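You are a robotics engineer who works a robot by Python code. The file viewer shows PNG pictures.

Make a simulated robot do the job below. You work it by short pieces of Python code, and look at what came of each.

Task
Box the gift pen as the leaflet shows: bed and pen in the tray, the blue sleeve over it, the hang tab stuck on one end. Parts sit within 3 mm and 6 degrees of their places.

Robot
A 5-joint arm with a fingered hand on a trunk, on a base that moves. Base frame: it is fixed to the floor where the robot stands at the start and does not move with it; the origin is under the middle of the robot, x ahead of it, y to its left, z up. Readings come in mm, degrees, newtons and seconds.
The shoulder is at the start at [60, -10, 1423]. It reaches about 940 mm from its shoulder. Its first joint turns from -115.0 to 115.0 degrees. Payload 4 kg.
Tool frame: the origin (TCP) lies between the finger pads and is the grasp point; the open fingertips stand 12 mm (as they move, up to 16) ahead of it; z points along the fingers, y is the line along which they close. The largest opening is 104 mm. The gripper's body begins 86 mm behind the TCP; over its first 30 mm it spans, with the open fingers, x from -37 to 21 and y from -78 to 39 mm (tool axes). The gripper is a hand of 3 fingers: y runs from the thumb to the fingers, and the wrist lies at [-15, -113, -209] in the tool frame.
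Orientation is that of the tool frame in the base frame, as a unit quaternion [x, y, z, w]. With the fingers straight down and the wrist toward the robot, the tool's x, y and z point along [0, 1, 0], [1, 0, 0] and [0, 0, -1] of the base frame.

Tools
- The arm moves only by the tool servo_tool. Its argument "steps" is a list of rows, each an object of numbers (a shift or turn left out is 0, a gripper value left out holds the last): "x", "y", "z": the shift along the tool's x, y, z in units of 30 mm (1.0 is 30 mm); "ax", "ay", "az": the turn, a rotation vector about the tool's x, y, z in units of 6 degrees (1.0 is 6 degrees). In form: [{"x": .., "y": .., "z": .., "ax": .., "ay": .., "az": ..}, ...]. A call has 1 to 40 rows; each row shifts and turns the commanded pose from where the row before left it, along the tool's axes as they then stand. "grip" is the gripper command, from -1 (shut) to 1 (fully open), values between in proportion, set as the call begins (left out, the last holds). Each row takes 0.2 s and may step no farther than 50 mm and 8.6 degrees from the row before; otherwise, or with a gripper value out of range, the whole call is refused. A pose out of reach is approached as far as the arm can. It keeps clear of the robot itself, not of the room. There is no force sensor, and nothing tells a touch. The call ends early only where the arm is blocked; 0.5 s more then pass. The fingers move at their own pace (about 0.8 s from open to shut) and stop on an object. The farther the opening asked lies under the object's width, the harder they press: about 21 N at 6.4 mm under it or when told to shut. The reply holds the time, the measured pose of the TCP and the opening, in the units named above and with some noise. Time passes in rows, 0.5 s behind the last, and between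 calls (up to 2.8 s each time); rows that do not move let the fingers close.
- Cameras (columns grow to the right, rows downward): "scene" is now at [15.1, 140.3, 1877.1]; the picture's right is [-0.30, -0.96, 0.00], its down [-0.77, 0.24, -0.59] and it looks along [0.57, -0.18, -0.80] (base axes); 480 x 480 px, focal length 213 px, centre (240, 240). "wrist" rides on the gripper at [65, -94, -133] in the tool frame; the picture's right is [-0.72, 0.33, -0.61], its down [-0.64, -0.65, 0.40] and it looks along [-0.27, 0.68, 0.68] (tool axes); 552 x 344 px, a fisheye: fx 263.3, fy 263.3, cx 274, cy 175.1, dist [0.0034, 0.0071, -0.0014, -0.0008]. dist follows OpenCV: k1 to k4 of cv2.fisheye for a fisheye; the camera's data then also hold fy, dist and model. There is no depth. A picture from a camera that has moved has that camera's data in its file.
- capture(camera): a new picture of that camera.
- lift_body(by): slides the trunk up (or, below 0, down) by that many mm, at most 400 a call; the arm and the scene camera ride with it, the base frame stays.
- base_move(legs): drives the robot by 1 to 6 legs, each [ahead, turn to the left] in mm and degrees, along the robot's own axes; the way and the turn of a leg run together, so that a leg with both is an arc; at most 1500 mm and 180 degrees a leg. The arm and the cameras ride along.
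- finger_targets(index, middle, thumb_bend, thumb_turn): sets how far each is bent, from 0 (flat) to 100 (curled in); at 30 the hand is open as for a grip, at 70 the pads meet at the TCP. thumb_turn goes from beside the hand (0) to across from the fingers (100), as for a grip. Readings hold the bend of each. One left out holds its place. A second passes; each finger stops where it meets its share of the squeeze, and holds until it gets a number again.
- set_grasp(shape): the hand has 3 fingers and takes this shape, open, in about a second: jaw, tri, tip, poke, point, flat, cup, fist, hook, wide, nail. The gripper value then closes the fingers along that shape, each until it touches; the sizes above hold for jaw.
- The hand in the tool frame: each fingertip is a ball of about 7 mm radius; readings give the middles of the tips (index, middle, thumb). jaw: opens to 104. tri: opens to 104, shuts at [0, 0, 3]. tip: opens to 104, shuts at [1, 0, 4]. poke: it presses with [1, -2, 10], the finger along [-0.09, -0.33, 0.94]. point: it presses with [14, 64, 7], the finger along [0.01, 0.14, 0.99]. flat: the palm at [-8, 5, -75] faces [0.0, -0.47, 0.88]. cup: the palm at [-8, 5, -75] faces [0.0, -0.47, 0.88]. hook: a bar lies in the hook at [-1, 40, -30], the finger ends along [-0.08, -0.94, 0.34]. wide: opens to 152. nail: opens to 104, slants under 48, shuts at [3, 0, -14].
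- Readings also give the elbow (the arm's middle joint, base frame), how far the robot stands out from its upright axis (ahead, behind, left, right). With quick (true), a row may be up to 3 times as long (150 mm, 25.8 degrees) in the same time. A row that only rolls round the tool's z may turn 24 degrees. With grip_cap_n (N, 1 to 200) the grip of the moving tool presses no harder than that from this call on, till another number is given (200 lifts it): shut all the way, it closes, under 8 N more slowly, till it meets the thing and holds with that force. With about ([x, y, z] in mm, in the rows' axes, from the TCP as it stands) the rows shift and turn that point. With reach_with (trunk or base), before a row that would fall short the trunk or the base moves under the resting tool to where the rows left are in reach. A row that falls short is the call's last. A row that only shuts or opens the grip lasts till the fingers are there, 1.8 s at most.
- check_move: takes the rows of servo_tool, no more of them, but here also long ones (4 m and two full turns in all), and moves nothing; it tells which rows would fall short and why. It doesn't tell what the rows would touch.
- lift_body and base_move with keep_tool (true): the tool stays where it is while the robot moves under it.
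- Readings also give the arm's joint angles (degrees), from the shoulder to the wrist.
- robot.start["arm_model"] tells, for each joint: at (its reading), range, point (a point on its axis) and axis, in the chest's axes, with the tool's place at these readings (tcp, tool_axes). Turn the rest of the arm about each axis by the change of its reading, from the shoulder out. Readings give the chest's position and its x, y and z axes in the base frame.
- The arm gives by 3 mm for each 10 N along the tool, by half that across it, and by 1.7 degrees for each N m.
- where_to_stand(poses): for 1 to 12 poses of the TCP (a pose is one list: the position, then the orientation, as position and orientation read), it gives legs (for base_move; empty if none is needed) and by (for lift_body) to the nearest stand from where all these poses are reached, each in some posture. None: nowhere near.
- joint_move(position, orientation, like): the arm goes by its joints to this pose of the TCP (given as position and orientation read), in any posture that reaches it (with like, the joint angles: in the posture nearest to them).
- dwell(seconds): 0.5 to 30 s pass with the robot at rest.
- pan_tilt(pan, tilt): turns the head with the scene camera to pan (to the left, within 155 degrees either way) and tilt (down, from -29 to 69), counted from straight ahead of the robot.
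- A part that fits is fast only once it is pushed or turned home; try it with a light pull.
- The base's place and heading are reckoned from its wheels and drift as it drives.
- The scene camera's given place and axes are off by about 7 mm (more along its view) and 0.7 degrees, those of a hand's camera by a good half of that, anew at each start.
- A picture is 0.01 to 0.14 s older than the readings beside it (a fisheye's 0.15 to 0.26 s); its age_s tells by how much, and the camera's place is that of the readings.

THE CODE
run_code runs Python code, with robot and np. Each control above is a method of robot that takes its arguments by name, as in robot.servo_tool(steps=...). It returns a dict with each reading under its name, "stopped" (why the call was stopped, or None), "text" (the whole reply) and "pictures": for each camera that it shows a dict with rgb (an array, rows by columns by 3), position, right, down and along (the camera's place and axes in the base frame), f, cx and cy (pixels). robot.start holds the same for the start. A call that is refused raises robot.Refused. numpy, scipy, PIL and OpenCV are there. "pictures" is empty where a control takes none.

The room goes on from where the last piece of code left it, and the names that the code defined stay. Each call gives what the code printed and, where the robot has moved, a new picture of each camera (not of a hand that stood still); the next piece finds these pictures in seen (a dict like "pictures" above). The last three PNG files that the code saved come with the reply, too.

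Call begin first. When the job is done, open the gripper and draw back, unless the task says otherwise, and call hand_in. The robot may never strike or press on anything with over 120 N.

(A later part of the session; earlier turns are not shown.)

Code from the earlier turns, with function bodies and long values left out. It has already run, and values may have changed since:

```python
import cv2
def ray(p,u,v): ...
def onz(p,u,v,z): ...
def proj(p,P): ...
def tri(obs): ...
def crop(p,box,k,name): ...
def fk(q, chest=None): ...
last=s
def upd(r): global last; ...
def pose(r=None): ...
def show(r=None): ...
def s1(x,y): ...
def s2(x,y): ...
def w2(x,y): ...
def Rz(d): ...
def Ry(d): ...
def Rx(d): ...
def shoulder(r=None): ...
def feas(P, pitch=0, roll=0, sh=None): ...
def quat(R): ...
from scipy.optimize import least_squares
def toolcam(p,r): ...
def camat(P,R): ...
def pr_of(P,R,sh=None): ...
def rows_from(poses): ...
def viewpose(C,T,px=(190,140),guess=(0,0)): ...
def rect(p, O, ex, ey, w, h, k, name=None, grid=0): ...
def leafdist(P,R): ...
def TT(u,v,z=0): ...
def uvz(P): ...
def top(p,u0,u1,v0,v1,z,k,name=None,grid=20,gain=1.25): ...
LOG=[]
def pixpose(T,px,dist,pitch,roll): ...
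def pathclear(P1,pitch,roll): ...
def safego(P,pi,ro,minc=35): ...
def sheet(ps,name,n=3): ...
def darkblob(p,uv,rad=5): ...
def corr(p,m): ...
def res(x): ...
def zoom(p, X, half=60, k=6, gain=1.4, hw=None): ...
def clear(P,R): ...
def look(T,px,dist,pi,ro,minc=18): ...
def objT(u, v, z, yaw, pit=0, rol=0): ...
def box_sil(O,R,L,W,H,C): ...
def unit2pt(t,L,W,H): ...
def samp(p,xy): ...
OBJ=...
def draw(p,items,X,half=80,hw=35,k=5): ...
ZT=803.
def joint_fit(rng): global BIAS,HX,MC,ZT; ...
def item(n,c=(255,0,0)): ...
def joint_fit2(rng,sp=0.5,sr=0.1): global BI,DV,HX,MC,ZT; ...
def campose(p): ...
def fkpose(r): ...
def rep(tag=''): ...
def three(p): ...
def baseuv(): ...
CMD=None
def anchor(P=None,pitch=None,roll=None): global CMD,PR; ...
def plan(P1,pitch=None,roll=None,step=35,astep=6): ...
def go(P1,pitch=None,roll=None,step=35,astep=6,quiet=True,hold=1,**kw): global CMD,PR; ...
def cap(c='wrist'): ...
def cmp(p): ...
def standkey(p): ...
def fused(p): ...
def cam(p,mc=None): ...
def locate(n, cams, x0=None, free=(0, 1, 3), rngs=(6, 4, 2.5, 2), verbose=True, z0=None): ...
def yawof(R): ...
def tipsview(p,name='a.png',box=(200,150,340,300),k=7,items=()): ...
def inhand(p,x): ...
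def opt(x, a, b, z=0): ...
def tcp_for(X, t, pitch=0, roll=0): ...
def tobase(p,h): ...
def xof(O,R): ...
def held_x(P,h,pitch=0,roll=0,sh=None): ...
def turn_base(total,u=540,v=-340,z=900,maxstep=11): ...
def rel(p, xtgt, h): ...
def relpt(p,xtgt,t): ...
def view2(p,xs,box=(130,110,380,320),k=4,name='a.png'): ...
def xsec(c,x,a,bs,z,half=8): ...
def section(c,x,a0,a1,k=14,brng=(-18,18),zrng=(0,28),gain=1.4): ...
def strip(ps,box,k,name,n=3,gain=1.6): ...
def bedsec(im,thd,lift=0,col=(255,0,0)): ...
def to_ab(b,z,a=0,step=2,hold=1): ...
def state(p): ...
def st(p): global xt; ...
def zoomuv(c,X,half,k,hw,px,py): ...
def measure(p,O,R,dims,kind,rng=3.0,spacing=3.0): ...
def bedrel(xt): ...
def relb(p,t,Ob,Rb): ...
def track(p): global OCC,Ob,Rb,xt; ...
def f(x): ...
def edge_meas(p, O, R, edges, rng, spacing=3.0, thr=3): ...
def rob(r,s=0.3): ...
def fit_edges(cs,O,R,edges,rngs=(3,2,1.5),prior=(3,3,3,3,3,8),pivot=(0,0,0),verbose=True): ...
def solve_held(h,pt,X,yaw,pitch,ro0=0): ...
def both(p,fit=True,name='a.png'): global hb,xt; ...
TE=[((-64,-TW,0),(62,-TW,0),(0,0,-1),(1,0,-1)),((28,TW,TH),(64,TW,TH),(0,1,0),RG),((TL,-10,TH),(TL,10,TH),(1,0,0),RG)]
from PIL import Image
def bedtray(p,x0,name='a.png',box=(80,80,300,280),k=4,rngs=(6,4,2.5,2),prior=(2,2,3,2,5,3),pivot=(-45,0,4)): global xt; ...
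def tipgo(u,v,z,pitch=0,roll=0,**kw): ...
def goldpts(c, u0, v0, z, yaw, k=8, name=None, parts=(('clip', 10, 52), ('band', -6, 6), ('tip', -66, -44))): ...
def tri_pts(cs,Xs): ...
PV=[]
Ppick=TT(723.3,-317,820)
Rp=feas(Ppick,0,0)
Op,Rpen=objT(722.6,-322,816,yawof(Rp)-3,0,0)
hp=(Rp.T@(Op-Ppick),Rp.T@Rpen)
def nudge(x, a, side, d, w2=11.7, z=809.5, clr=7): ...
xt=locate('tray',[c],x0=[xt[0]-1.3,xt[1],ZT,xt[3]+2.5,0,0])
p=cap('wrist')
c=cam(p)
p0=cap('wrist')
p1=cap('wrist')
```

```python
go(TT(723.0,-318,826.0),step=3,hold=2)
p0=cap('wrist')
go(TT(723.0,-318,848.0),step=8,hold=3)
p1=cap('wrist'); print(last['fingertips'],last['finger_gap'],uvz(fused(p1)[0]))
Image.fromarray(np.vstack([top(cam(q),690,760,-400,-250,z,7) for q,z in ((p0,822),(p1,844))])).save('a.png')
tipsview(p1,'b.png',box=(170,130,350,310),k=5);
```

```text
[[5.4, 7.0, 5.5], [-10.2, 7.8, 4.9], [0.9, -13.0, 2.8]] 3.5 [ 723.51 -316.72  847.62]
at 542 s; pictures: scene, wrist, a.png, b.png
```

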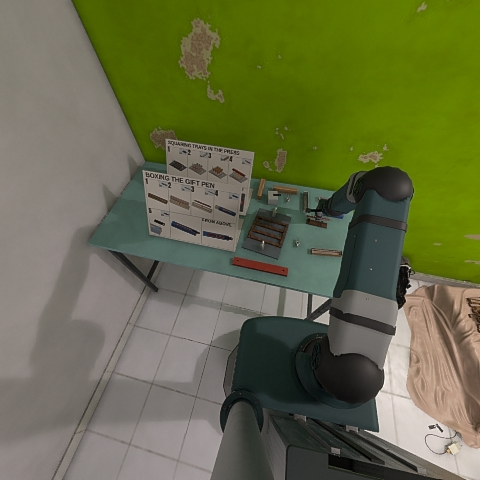

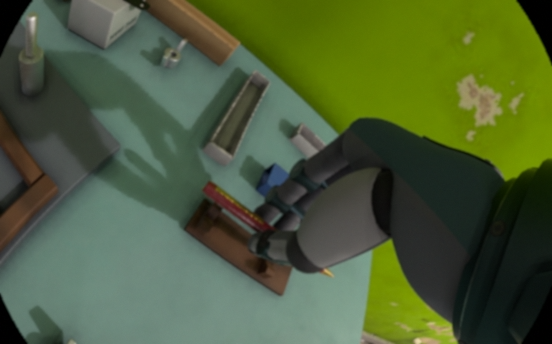

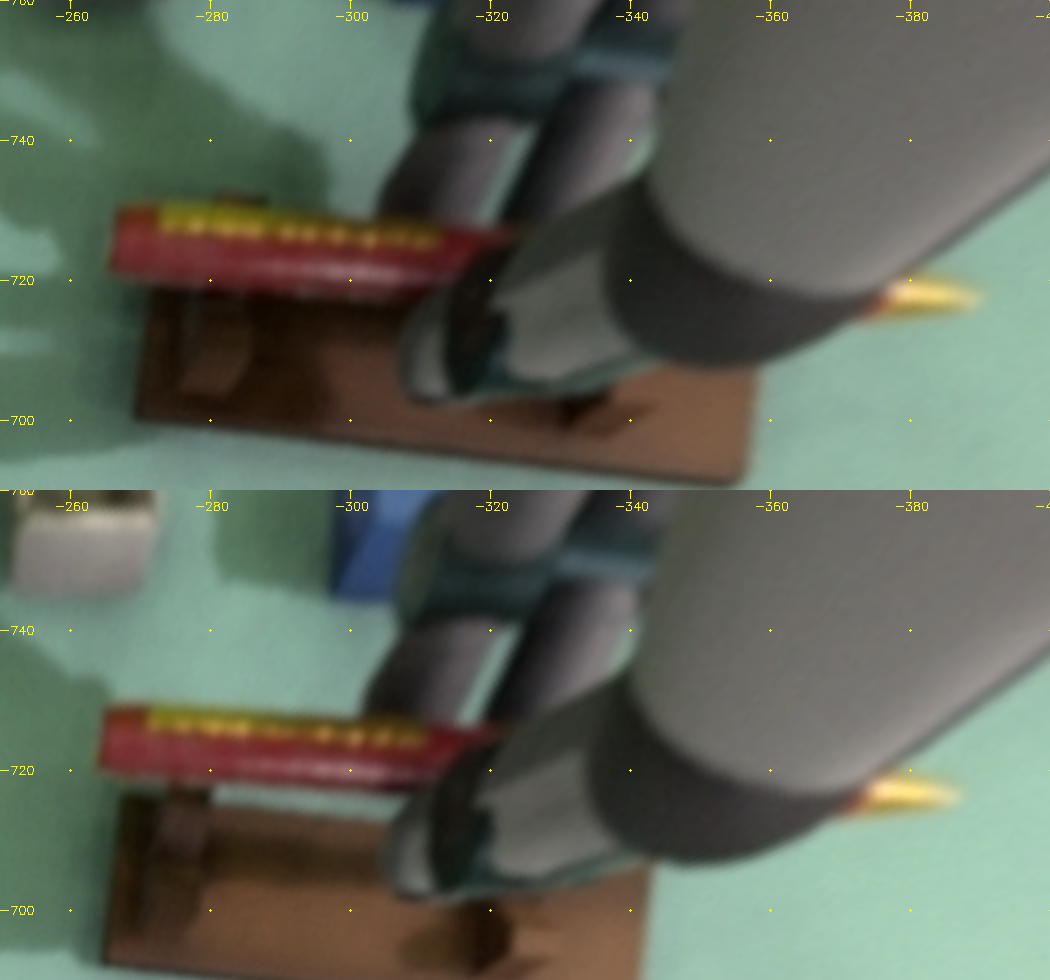

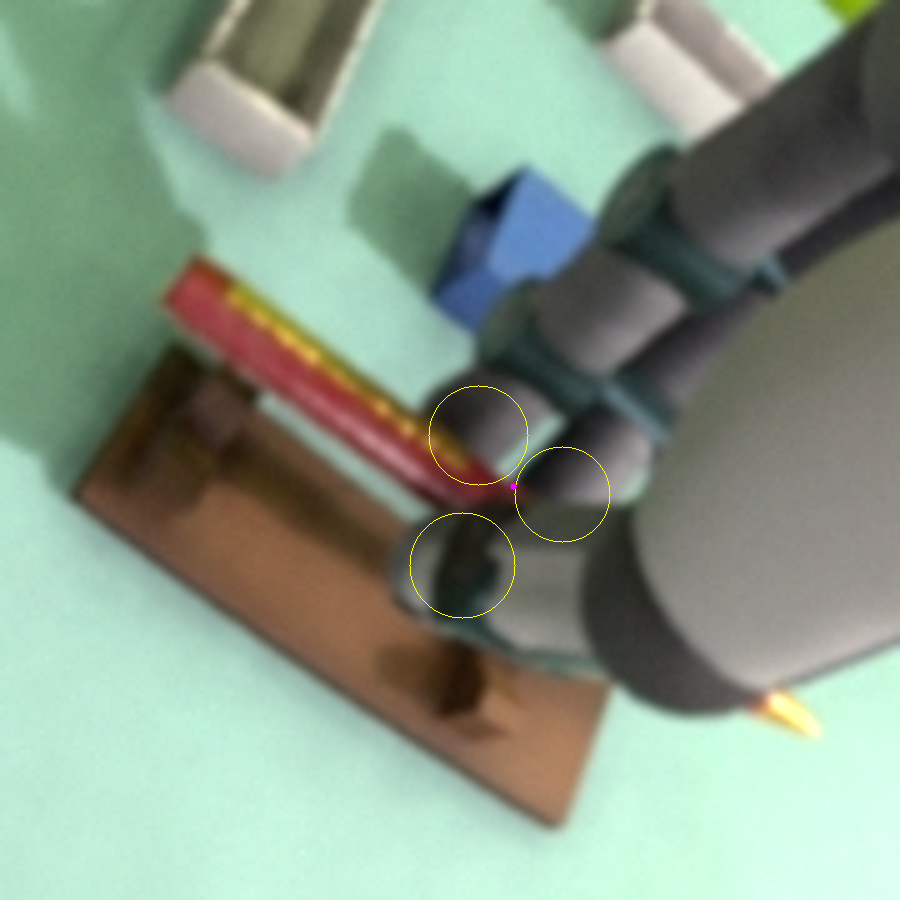

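```python
def penends(c,O,R,name=None):
    # measure cap-end centre and tip apex near predicted pose, in plane facing the camera
    res=[]; ims=[]
    for a0,sg in ((57,1),(-64,-1)):
        X=O+R[:,0]*a0; d=X-c['position']; d/=np.linalg.norm(d)
        ex=R[:,0]; ey=np.cross(d,ex); ey/=np.linalg.norm(ey)
        A,B=np.meshgrid(np.arange(-16,10,.1)*sg,np.arange(-11,11,.1))
        im=samp(c,proj(c,X+A[...,None]*ex+B[...,None]*ey)).astype(float)
        w=(im[...,0]-(im[...,1] if sg>0 else im[...,2]))/(im.sum(-1)+20)
        hi=np.percentile(w,92); lo=np.percentile(w,15)
        m=(w>(hi+lo)/2).astype(np.uint8)
        n,lab,st,ce=cv2.connectedComponentsWithStats(m); m=lab==1+np.argmax(st[1:,4])
        cols=np.where(m.sum(0)>(40 if sg>0 else 8))[0]; j=cols.max()
        sel=slice(j-40,j-15) if sg>0 else slice(j-60,j-10)
        b=(B*m)[:,sel].sum()/m[:,sel].sum()
        res.append(X+A[0,j]*ex+b*ey)
        v=np.clip(im*1.6,0,255).astype(np.uint8); cv2.circle(v,(int(j),int((b+11)*10)),3,(0,0,255),-1); ims.append(v)
    if name: Image.fromarray(np.hstack(ims)).resize((1040,440)).save(name)
    return res
def penfit(p,h,name=None):
    c=cam(p); P,R=fused(p); O,Rr=tobase(p,h)
    E=penends(c,O,Rr,name); ds=[(e-c['position'])/np.linalg.norm(e-c['position']) for e in E]
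    def f(t):
        A=c['position']+t[0]*ds[0]; B=c['position']+t[1]*ds[1]
        a=R.T@(A-P); b=R.T@(B-P); m=a+(b-a)*(0-a[0])/(b[0]-a[0])
        return [(np.linalg.norm(A-B)-LPEN)/.4,(m[1]-MIDY)/.7,(m[2]-MIDZ)/.7]
    o=least_squares(f,[np.linalg.norm(e-c['position']) for e in E])
    A=c['position']+o.x[0]*ds[0]; B=c['position']+o.x[1]*ds[1]; ex=(A-B)/np.linalg.norm(A-B)
    ez=Rr[:,2]-(Rr[:,2]@ex)*ex; ez/=np.linalg.norm(ez); Rn=np.stack([ex,np.cross(ez,ex),ez],1); On=A-57*ex
    return (R.T@(On-P),R.T@Rn),o.fun
MIDY,MIDZ=-2.6,4.0; LPEN=121.0
c=cam(p1); P,R=fused(p1)
hp=inhand(p1,[720.8,-321.3,843.8,-4.9,1.7,0])
hp,res=penfit(p1,hp,'a.png'); print(hp,res,xof(*tobase(p1,hp)))
hp0,res=penfit(p0,hp); print(hp0,res,xof(*tobase(p0,hp0)))
go(TT(700,-330,875),step=25)
turn_base(20,u=600,v=-350,z=875,maxstep=10)
go(TT(560,-362,862),roll=-21,pitch=-1.2,step=25,hold=3)
p=cap('wrist'); c=cam(p)
hp,res=penfit(p,hp,'b.png'); print(hp,res,xof(*tobase(p,hp)))
top(c,510,610,-450,-280,ZT+15,6,'c.png');
```

```text
(array([-5.32, -2.37,  3.89]), array([[ 1.  , -0.04,  0.02],
       [-0.04, -1.  , -0.  ],
       [ 0.02, -0.  , -1.  ]])) [-0. -0.  0.] [ 720.51 -321.7   843.72   -4.57    1.06    0.01]
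(array([-5.32, -2.31,  3.84]), array([[ 1.  , -0.04,  0.02],
       [-0.04, -1.  , -0.  ],
       [ 0.02, -0.  , -1.  ]])) [ 0.    0.09 -0.06] [ 720.71 -323.03  823.35   -4.72    1.13   -0.02]
base [  28.54 -255.96   19.6 ] shoulder [  82.16 -234.87 1202.89]
(array([-5.96, -3.02,  3.19]), array([[ 0.99,  0.04,  0.15],
       [ 0.04, -1.  ,  0.01],
       [ 0.15,  0.  , -0.99]])) [ 0.   -0.26  0.17] [ 556.24 -367.66  859.5    -0.83   21.53    0.12]
at 552 s; pictures: scene, wrist, a.png, b.png, c.png
```

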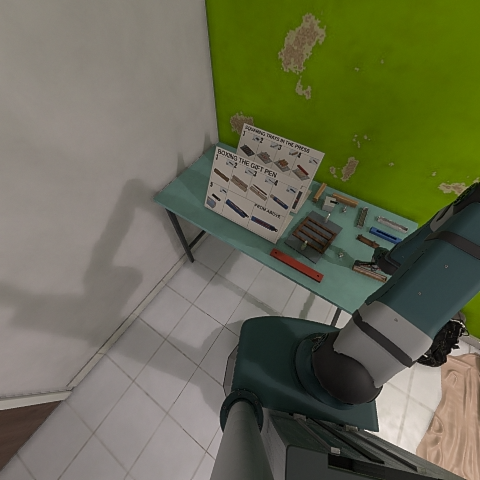

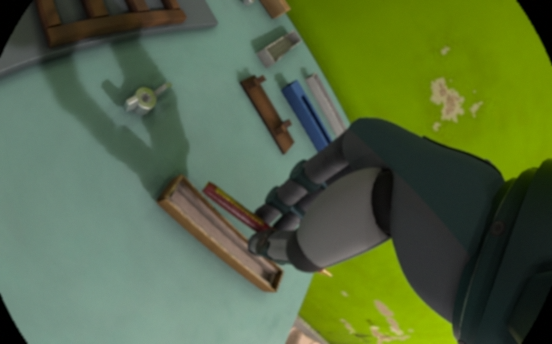

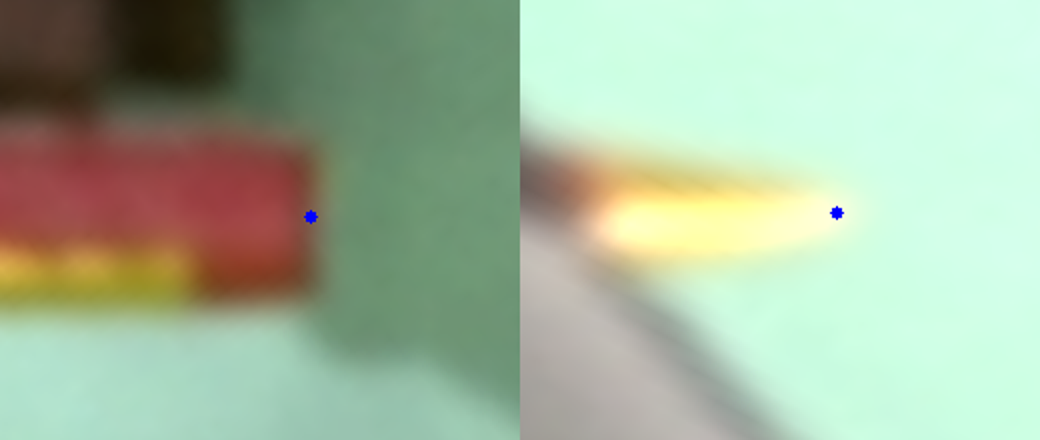

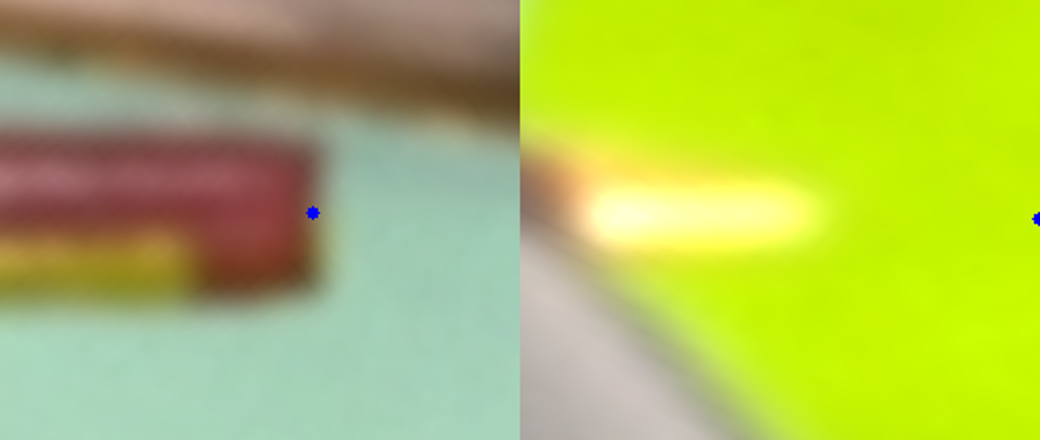

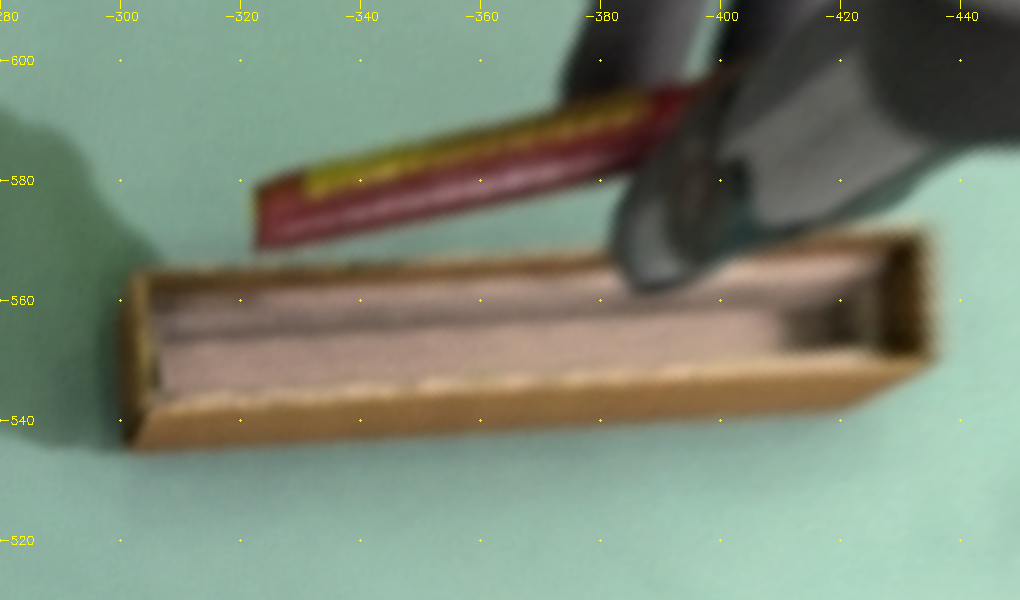

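```python
hp=hp0
print(TE)
OCC=[]
xa=locate('tray',[c],x0=[557,-369,ZT,3.0,0,0],rngs=(4,3,2))
Ot,Rt=fit_edges(c,*objT(*xa),TE,rngs=(3,2),prior=(10,10,.01,5,.01,.01)); xb_=xof(Ot,Rt); print(xb_)
xt=xa.copy()
def penpose(xt,zc,ac=59.3,b=0,dyaw=0,ro0=-21,pit0=-1.2):
    t=hp[0]+hp[1]@np.array([57.,0,0]); X=opt(xt,ac,b,zc)
    def f(q):
        P=tcp_for(X,t,q[0],q[1]); x=held_x(P,hp,q[0],q[1]); return [x[3]-xt[3]-dyaw,x[5]]
    o=least_squares(f,[pit0,ro0]); P=tcp_for(X,t,*o.x); return P,o.x[0],o.x[1]
P,pi,ro=penpose(xt,11); print(uvz(P),pi,ro,held_x(P,hp,pi,ro))
R=feas(P,pi,ro)
for t in last['fingertips']: print(objT(*xt)[1].T@(P+R@np.array(t)-objT(*xt)[0]))
go(P+[0,0,13],pitch=pi,roll=ro,step=10,hold=3)
p=cap('wrist'); c=cam(p)
view2(p,[(*objT(*xt),OBJ['tray']['d'],(0,0,255))],box=(140,130,350,320),k=4,name='a.png')
top(c,520,600,-450,-290,ZT+15,6,'b.png');
```

```text
[((-64, -11.7, 0), (62, -11.7, 0), (0, 0, -1), (1, 0, -1)), ((28, 11.7, 15.2), (64, 11.7, 15.2), (0, 1, 0), (1, -0.8, 0)), ((np.float64(66.7203684405435), -10, 15.2), (np.float64(66.7203684405435), 10, 15.2), (1, 0, 0), (1, -0.8, 0))]
tray [ 556.75 -369.9   799.84    3.48    0.      0.  ] n 79 mad 0.13
dy [ 1.15 -0.32  0.    0.83 -0.   -0.  ] n 28 mad 0.45
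[ 557.   -368.73  799.84    4.31   -0.     -0.  ]
[ 558.67 -359.86  827.13] -2.367734517947853 -20.22434591273025 [ 556.51 -365.94  824.53    3.48   13.9     0.  ]
[14.63 -7.88 22.44]
[ -2.74 -10.03  25.43]
[ 9.68 10.66 23.75]
at 553 s; pictures: scene, wrist, a.png, b.png
```

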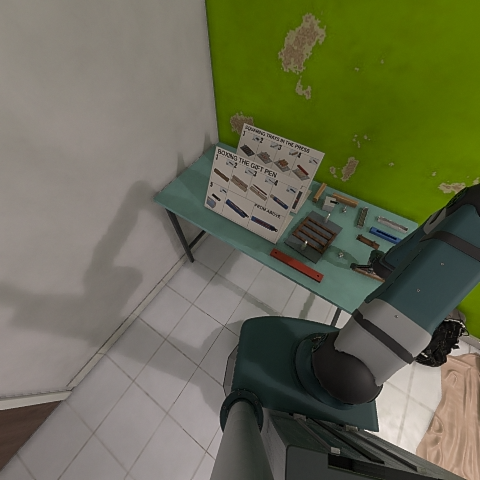

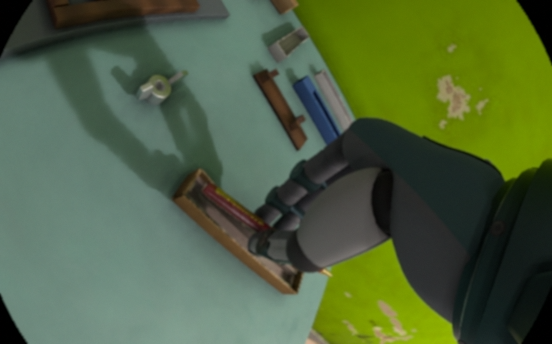

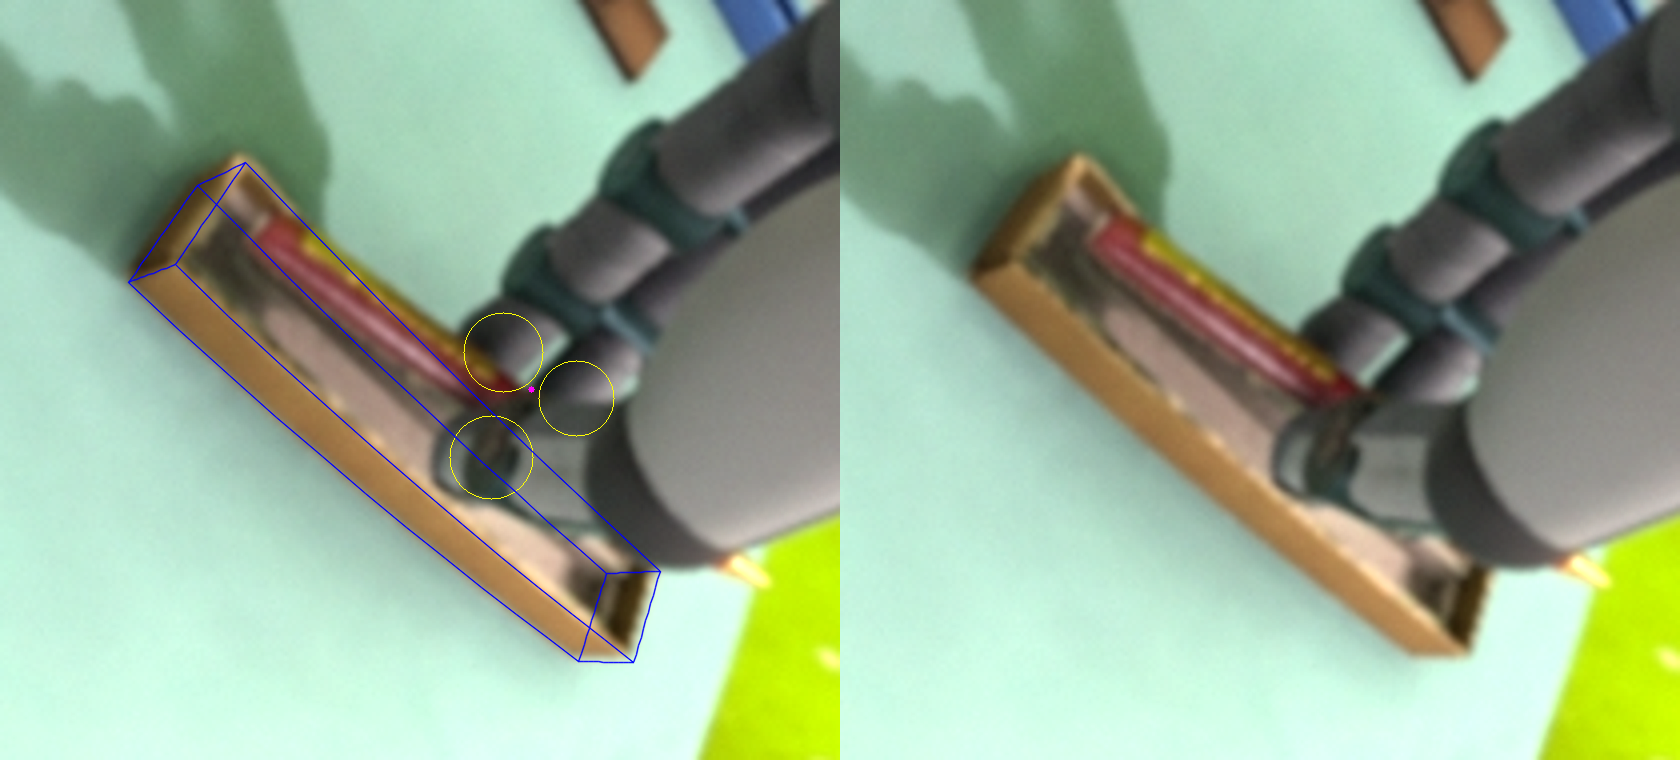

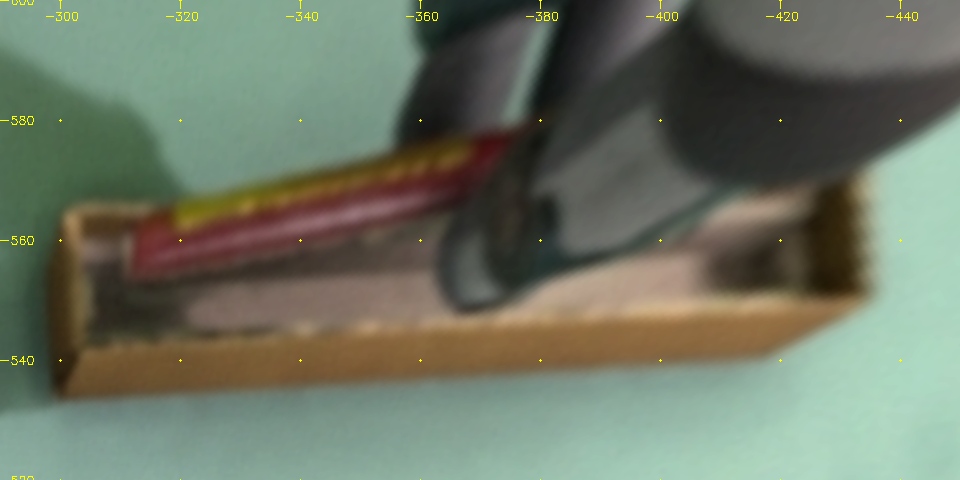

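```python
print(last['fingertips'],last['bend'])
def penrel(p,h=None,fit=True,name='a.png',box=(140,130,350,320)):
    global xt
    c=cam(p)
    if fit: xt=locate('tray',[c],x0=xt,rngs=(3,2,1.5))
    O,R=tobase(p,hp if h is None else h); Ot,Rt=objT(*xt)
    f=lambda a:(Rt.T@(O+R[:,0]*a-Ot))*[1,-1,1]
    print('cap',f(57),'grip',f(5),'tip',f(-64))
    if name: view2(p,[(Ot,Rt,OBJ['tray']['d'],(0,0,255))],box=box,k=4,name=name)
    return f(57),f(5),f(-64)
penrel(p)
h_,res=penfit(p,hp,'b.png'); print(h_,res)
box=(195,170,345,290)
Image.fromarray(np.hstack([np.array(Image.fromarray(q['rgb']).crop(box).resize((900,720),Image.BICUBIC)) for q in (p1,p)])).save('c.png')
```

```text
[[5.9, 5.1, 3.7], [-11.6, 8.0, 4.6], [0.0, -13.2, 3.5]] [69.0, 68.0, 67.0, 100.0]
tray [ 556.89 -368.92  799.84    3.53    0.      0.  ] n 66 mad 0.12
cap [60.21 -0.02 23.08] grip [ 9.74  0.15 35.58] tip [-57.24   0.37  52.17]
(array([ 7.61, -4.2 ,  1.88]), array([[ 0.93,  0.17,  0.32],
       [ 0.16, -0.98,  0.05],
       [ 0.33,  0.  , -0.94]])) [ 6.92 -4.21 -6.86]
at 553 s; pictures: a.png, b.png, c.png
```

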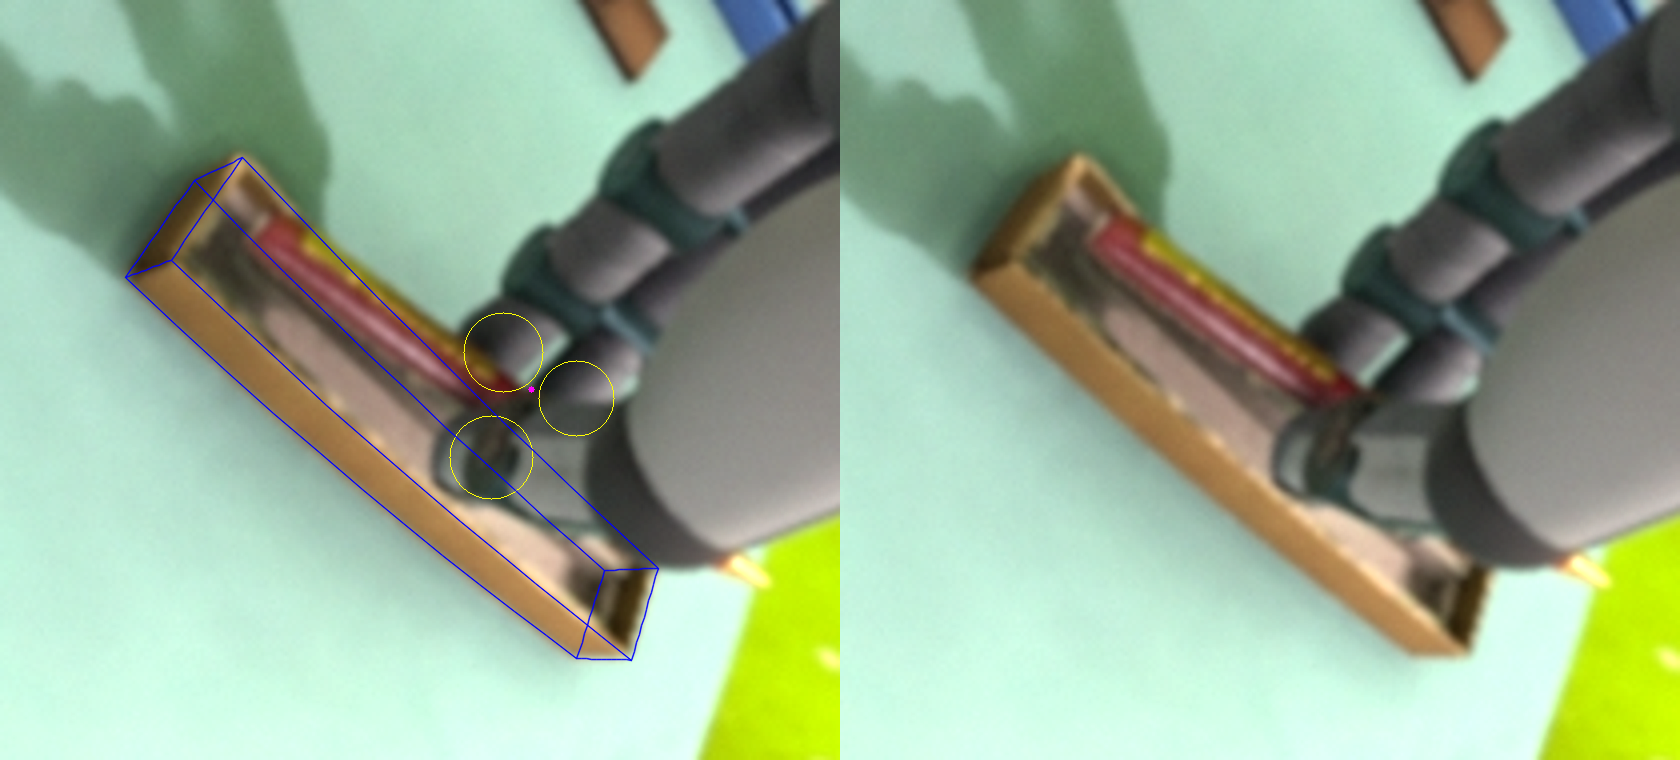

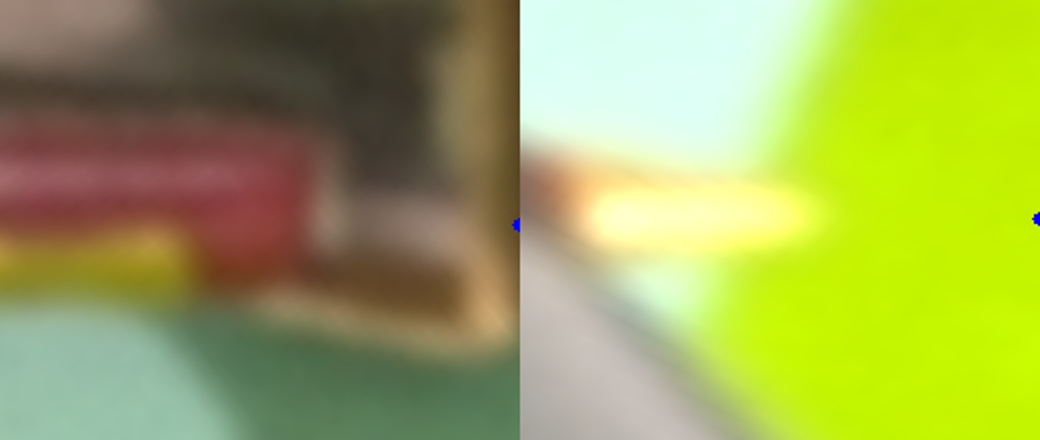

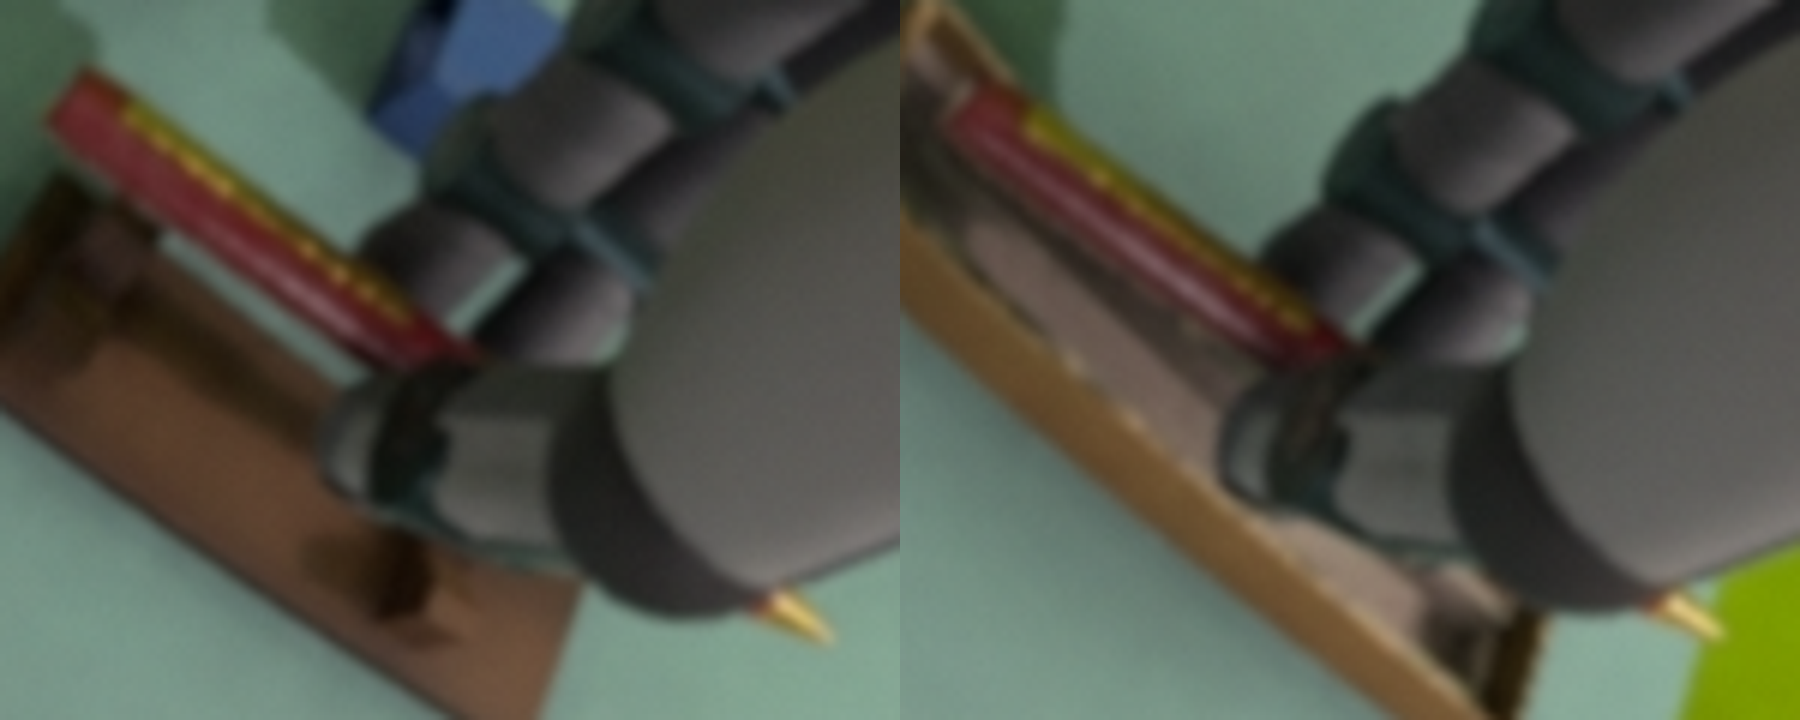

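```python
def shift(da,db,dz,x=None,**kw):
    x=xt if x is None else x
    return go(CMD[0]+opt(x,da,db,dz)-opt(x,0,0,0),**kw)
shift(0,0,-7,step=3,hold=3)
p=cap('wrist'); penrel(p);
```

```text
tray [ 557.04 -369.8   799.84    3.59    0.      0.  ] n 71 mad 0.13
cap [60.46  0.37 15.89] grip [ 9.99  0.49 28.41] tip [-56.98   0.66  45.02]
at 555 s; pictures: scene, wrist, a.png
```

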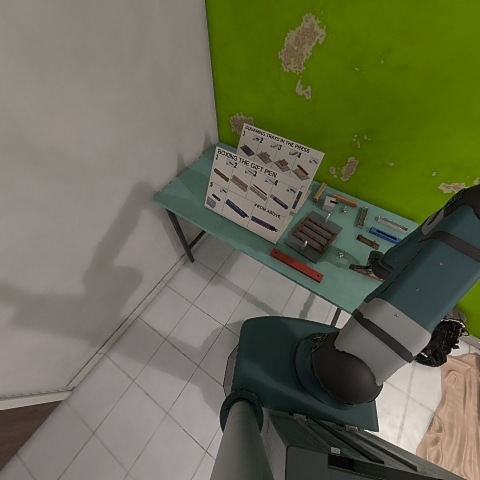

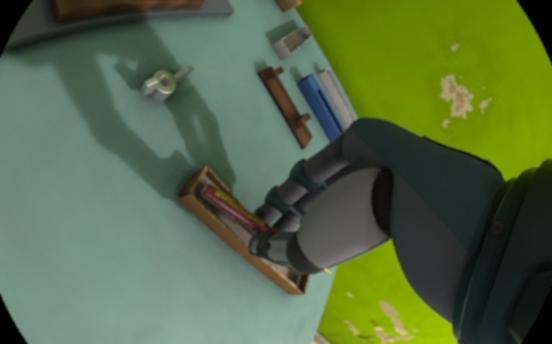

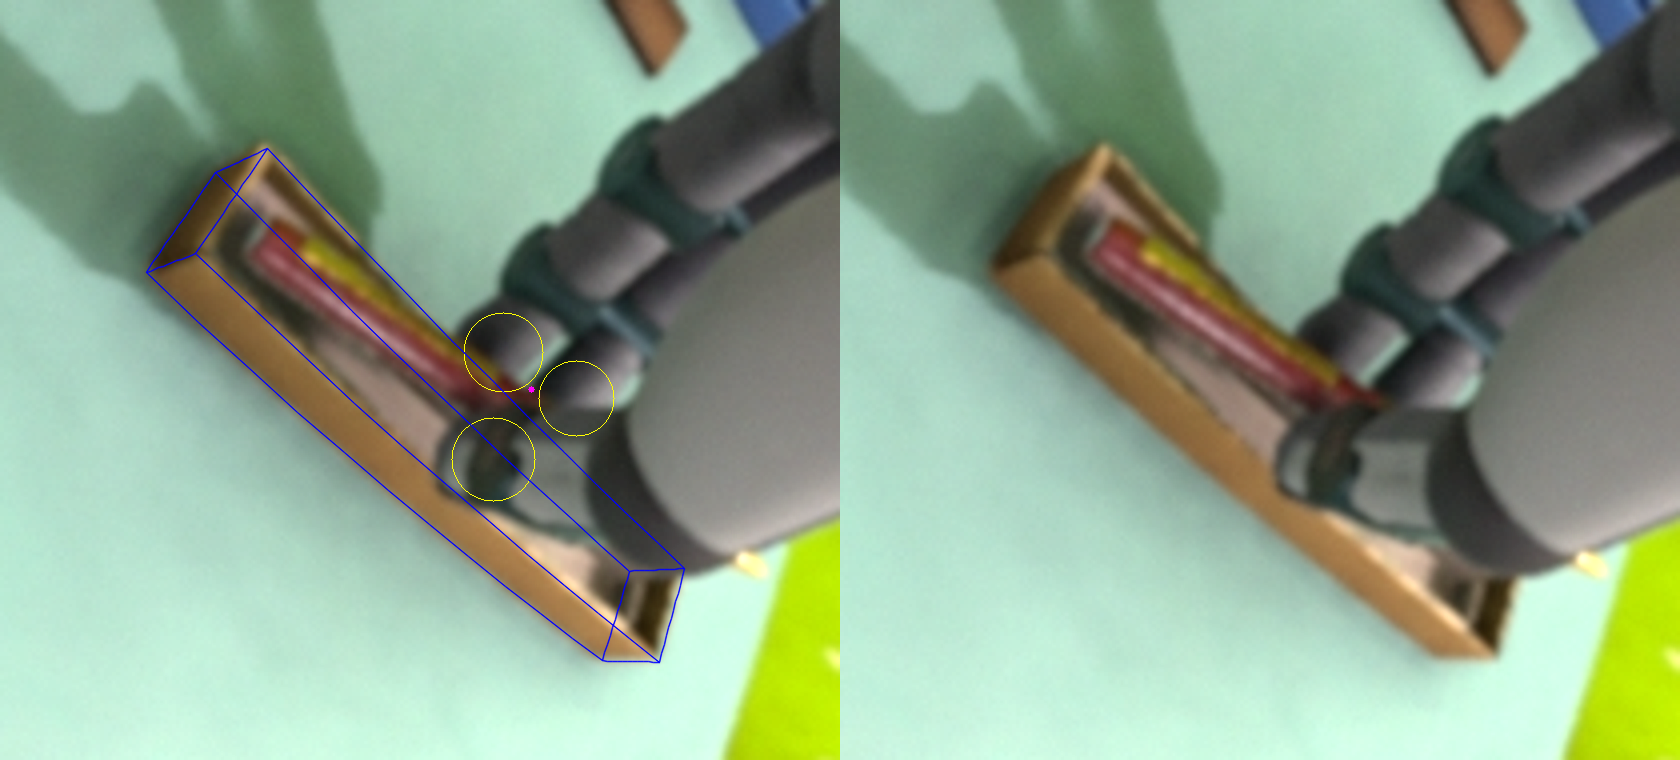

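```python
print(last['fingertips'],last['bend'],last['finger_gap'])
pprev=[q for q in LOG if 'reading' in q][-2] if 'LOG' in globals() and isinstance(LOG,list) and len(LOG)>1 and isinstance(LOG[-1],dict) else p1
def penview(p,h,k=9,name=None):
    c=cam(p); O,R=tobase(p,h); X=O; d=X-c['position']; d/=np.linalg.norm(d)
    ex=R[:,0]; ey=np.cross(d,ex); ey/=np.linalg.norm(ey)
    A,B=np.meshgrid(np.arange(70,-75,-1/k),np.arange(16,-16,-1/k))
    im=np.ascontiguousarray(np.clip(samp(c,proj(c,X+A[...,None]*ex+B[...,None]*ey))*1.7,0,255).astype(np.uint8))
    for a in range(-70,71,10):
        for b in (-10,-5,0,5,10): cv2.circle(im,(int((70-a)*k),int((16-b)*k)),1,(0,0,255) if b else (255,255,255),-1)
    return im
Image.fromarray(np.vstack([penview(q,hp) for q in (p1,pprev,p)])).save('a.png')
```

```text
[[5.9, 5.1, 3.7], [-11.6, 8.0, 4.6], [-0.3, -13.7, 3.0]] [70.0, 68.0, 66.0, 100.0] 3.5
at 555 s; pictures: a.png
```

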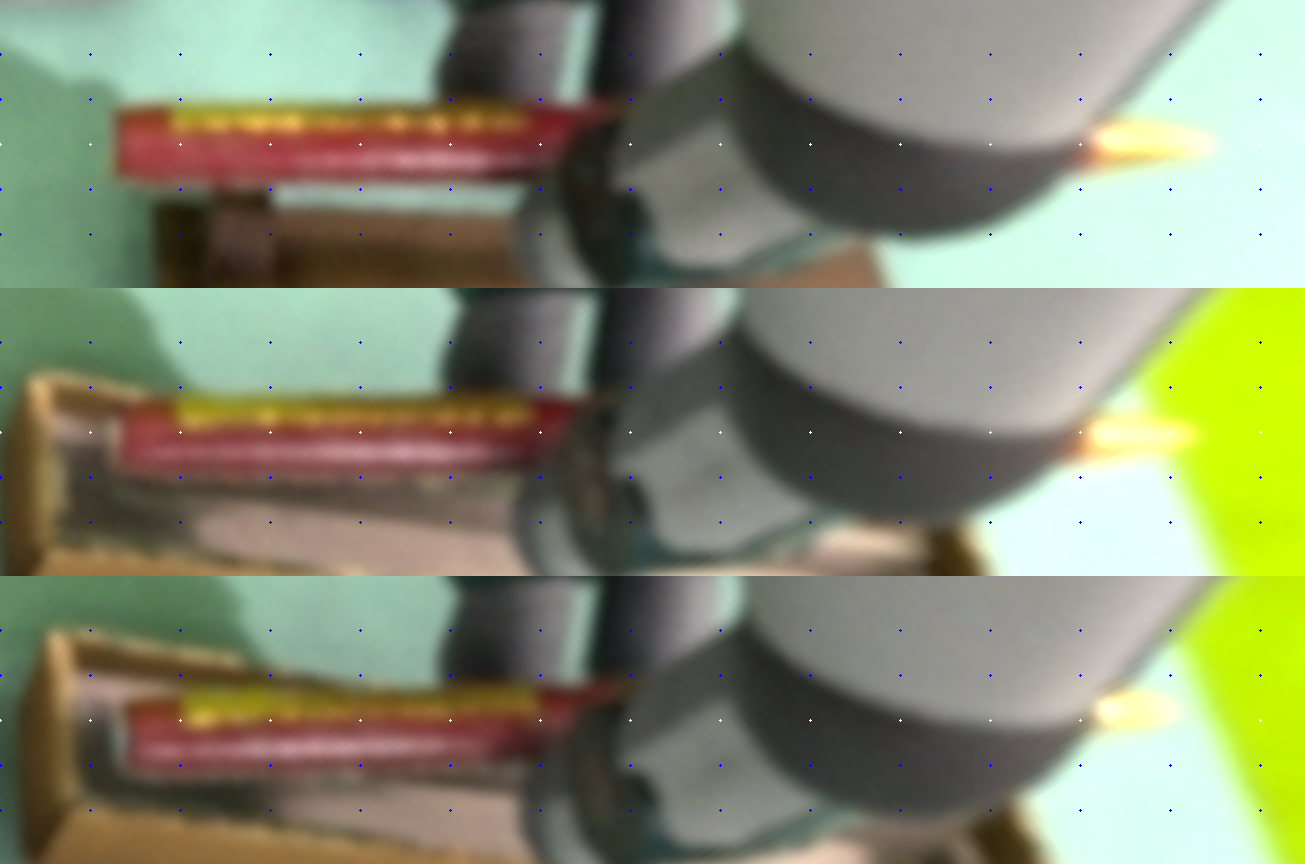

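```python
def penpatch(p,h,a0,a1,k=20,b=9,gain=1.0):
    c=cam(p); O,R=tobase(p,h); X=O; d=X-c['position']; d/=np.linalg.norm(d)
    ex=R[:,0]; ey=np.cross(d,ex); ey/=np.linalg.norm(ey)
    A,B=np.meshgrid(np.arange(a0,a1,-1/k),np.arange(b,-b,-1/k))
    im=np.ascontiguousarray(np.clip(samp(c,proj(c,X+A[...,None]*ex+B[...,None]*ey))*gain,0,255).astype(np.uint8))
    for a in range(int(np.ceil(a1/5))*5,int(a0)+1,5):
        for bb in (-5,0,5): cv2.circle(im,(int((a0-a)*k),int((b-bb)*k)),2,(0,0,255) if bb else (0,0,0),-1)
    return im
Image.fromarray(np.vstack([np.hstack([penpatch(q,hp,65,40,gain=2),penpatch(q,hp,20,-5,gain=2.2),penpatch(q,hp,-45,-70)]) for q in (p1,pprev,p)])).save('a.png')
```

```text
at 555 s; pictures: a.png
```

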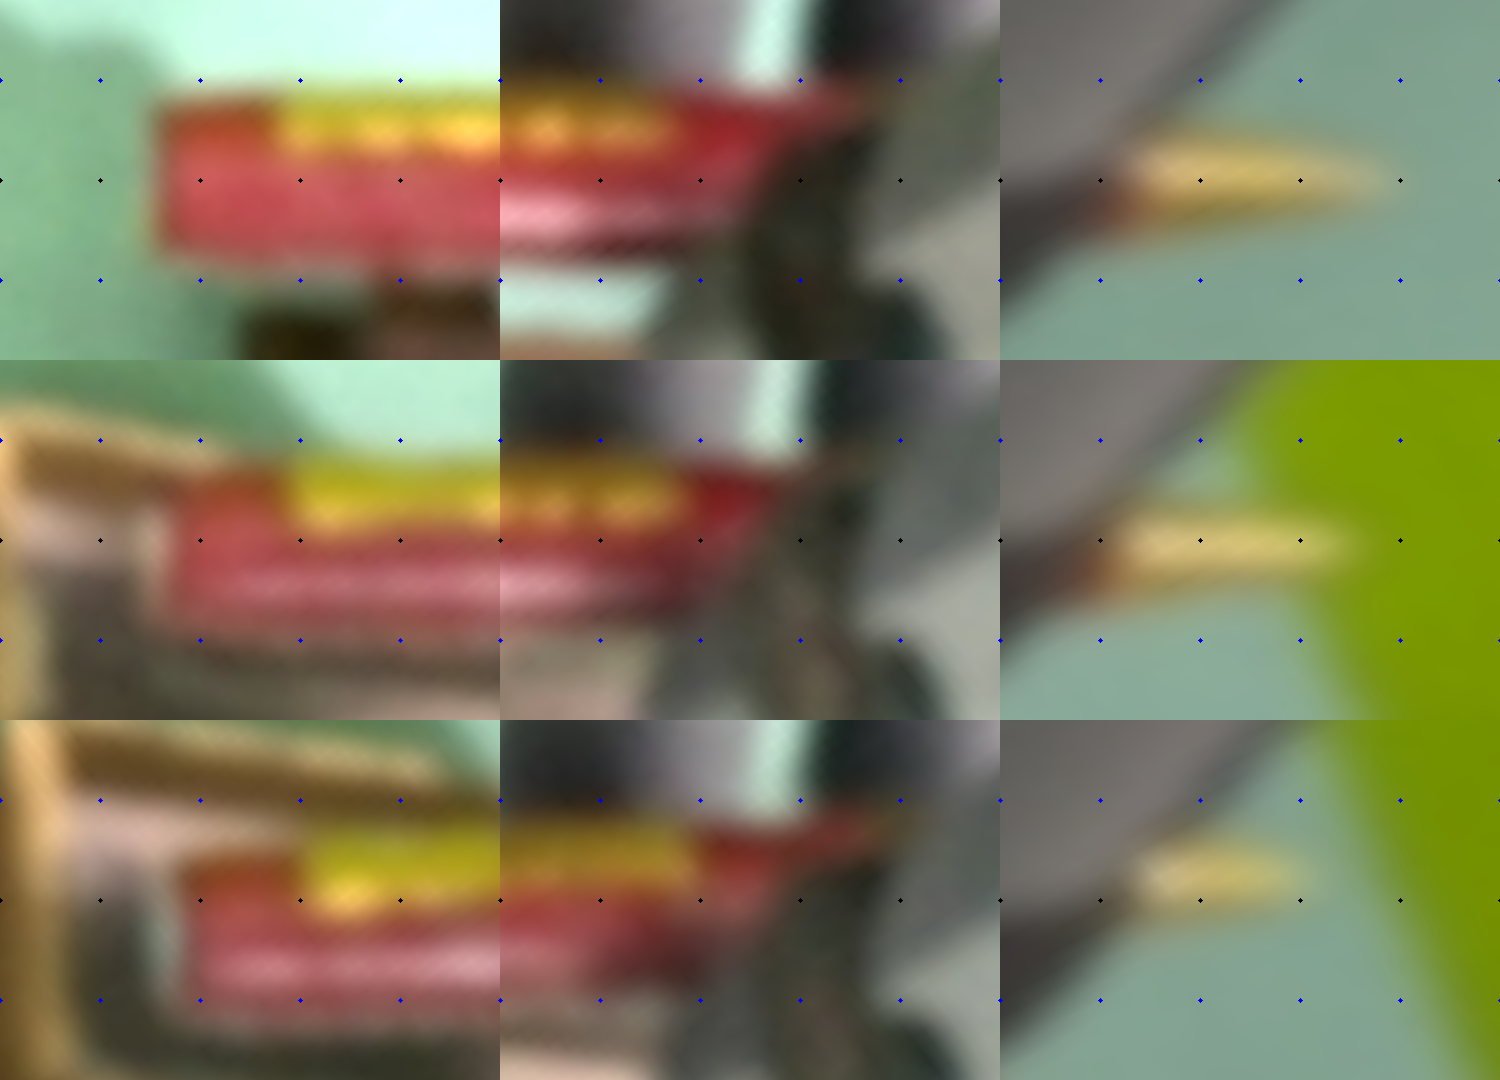

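```python
def penends2(c,O,R):
    res=[]; ims=[]
    for a0,sg in ((57,1),(-64,-1)):
        X=O+R[:,0]*a0; d=X-c['position']; d/=np.linalg.norm(d)
        ex=R[:,0]; ey=np.cross(d,ex); ey/=np.linalg.norm(ey)
        A,B=np.meshgrid(np.arange(-14,9,.1)*sg,np.arange(-11,11,.1))
        im=samp(c,proj(c,X+A[...,None]*ex+B[...,None]*ey)).astype(float)
        if sg>0: w=(im[...,0]-2*im[...,1]+im[...,2])/(im.sum(-1)+20); m=w>0.13
        else: w=(im[...,0]-im[...,1])/(im.sum(-1)+20); m=(w>-0.015)&(im[...,0]-im[...,2]>25)&(im[...,0]>125)
        n,lab,st,ce=cv2.connectedComponentsWithStats(m.astype(np.uint8)); m=lab==1+np.argmax(st[1:,4])
        cols=np.where(m.sum(0)>(40 if sg>0 else 8))[0]; j=cols.max()
        sel=slice(max(j-35,0),j-12) if sg>0 else slice(max(j-45,0),j-8)
        b=(B*m)[:,sel].sum()/m[:,sel].sum()
        res.append(X+A[0,j]*ex+b*ey)
        v=np.ascontiguousarray(np.clip(im*1.3,0,255).astype(np.uint8)); cv2.drawContours(v,cv2.findContours(m.astype(np.uint8),0,1)[0],-1,(255,255,255),1); cv2.circle(v,(int(j),int((b+11)*10)),3,(0,0,255),-1); ims.append(v)
    penends2.im=np.hstack(ims)
    return res
def penfit2(p,h,L=None,my=None):
    c=cam(p); P,R=fused(p); O,Rr=tobase(p,h); L=L or LP2; my=MIDY if my is None else my
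    E=penends2(c,O,Rr); ds=[(e-c['position'])/np.linalg.norm(e-c['position']) for e in E]
    def f(t):
        A=c['position']+t[0]*ds[0]; B=c['position']+t[1]*ds[1]
        a=R.T@(A-P); b=R.T@(B-P); m=a+(b-a)*(0-a[0])/(b[0]-a[0])
        return [(np.linalg.norm(A-B)-L)/.4,(m[1]-my)/.7,(m[2]-MIDZ)/.7]
    o=least_squares(f,[np.linalg.norm(e-c['position']) for e in E])
    A=c['position']+o.x[0]*ds[0]; B=c['position']+o.x[1]*ds[1]; ex=(A-B)/np.linalg.norm(A-B)
    ez=Rr[:,2]-(Rr[:,2]@ex)*ex; ez/=np.linalg.norm(ez); Rn=np.stack([ex,np.cross(ez,ex),ez],1); On=A-57*ex
    return (R.T@(On-P),R.T@Rn),o.fun
E=penends2(cam(p1),*tobase(p1,hp0)); LP2=np.linalg.norm(E[0]-E[1]); print(LP2)
ims=[]
for q,my in ((p1,-2.5),(pprev,-2.9),(p,-3.2)):
    h_,res=penfit2(q,hp0,my=my); ims.append(penends2.im); print(h_[0],h_[1][:,0],res); penrel(q,h_,fit=False,name=None)
Image.fromarray(np.vstack(ims)).save('a.png')
hp=h_
P,pi,ro=penpose(xt,16,ac=60.5); print(uvz(P),pi,ro,held_x(P,hp,pi,ro))
```

```text
119.6003433669984
[-6.04 -2.39  3.97] [ 1.   -0.04  0.02] [ 0.   -0.23  0.15]
cap [ 93.5  174.07  42.57] grip [ 42.04 166.67  43.65] tip [-26.24 156.83  45.09]
[-6.   -2.84  4.24] [ 1.   -0.06 -0.01] [ 0.   -0.45  0.29]
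cap [60.69 -1.78 24.35] grip [ 9.91 -0.6  35.47] tip [-57.48   0.96  50.23]
[-6.4  -2.49  4.19] [ 0.99 -0.11 -0.03] [-0.    0.01 -0.01]
cap [59.86 -3.6  18.72] grip [ 8.92 -0.06 28.56] tip [-58.67   4.63  41.61]
[ 559.52 -358.8   827.11] -2.3089632541345755 -15.86753334428382 [ 556.79 -365.71  824.04    3.59    8.27    0.  ]
at 555 s; pictures: a.png
```

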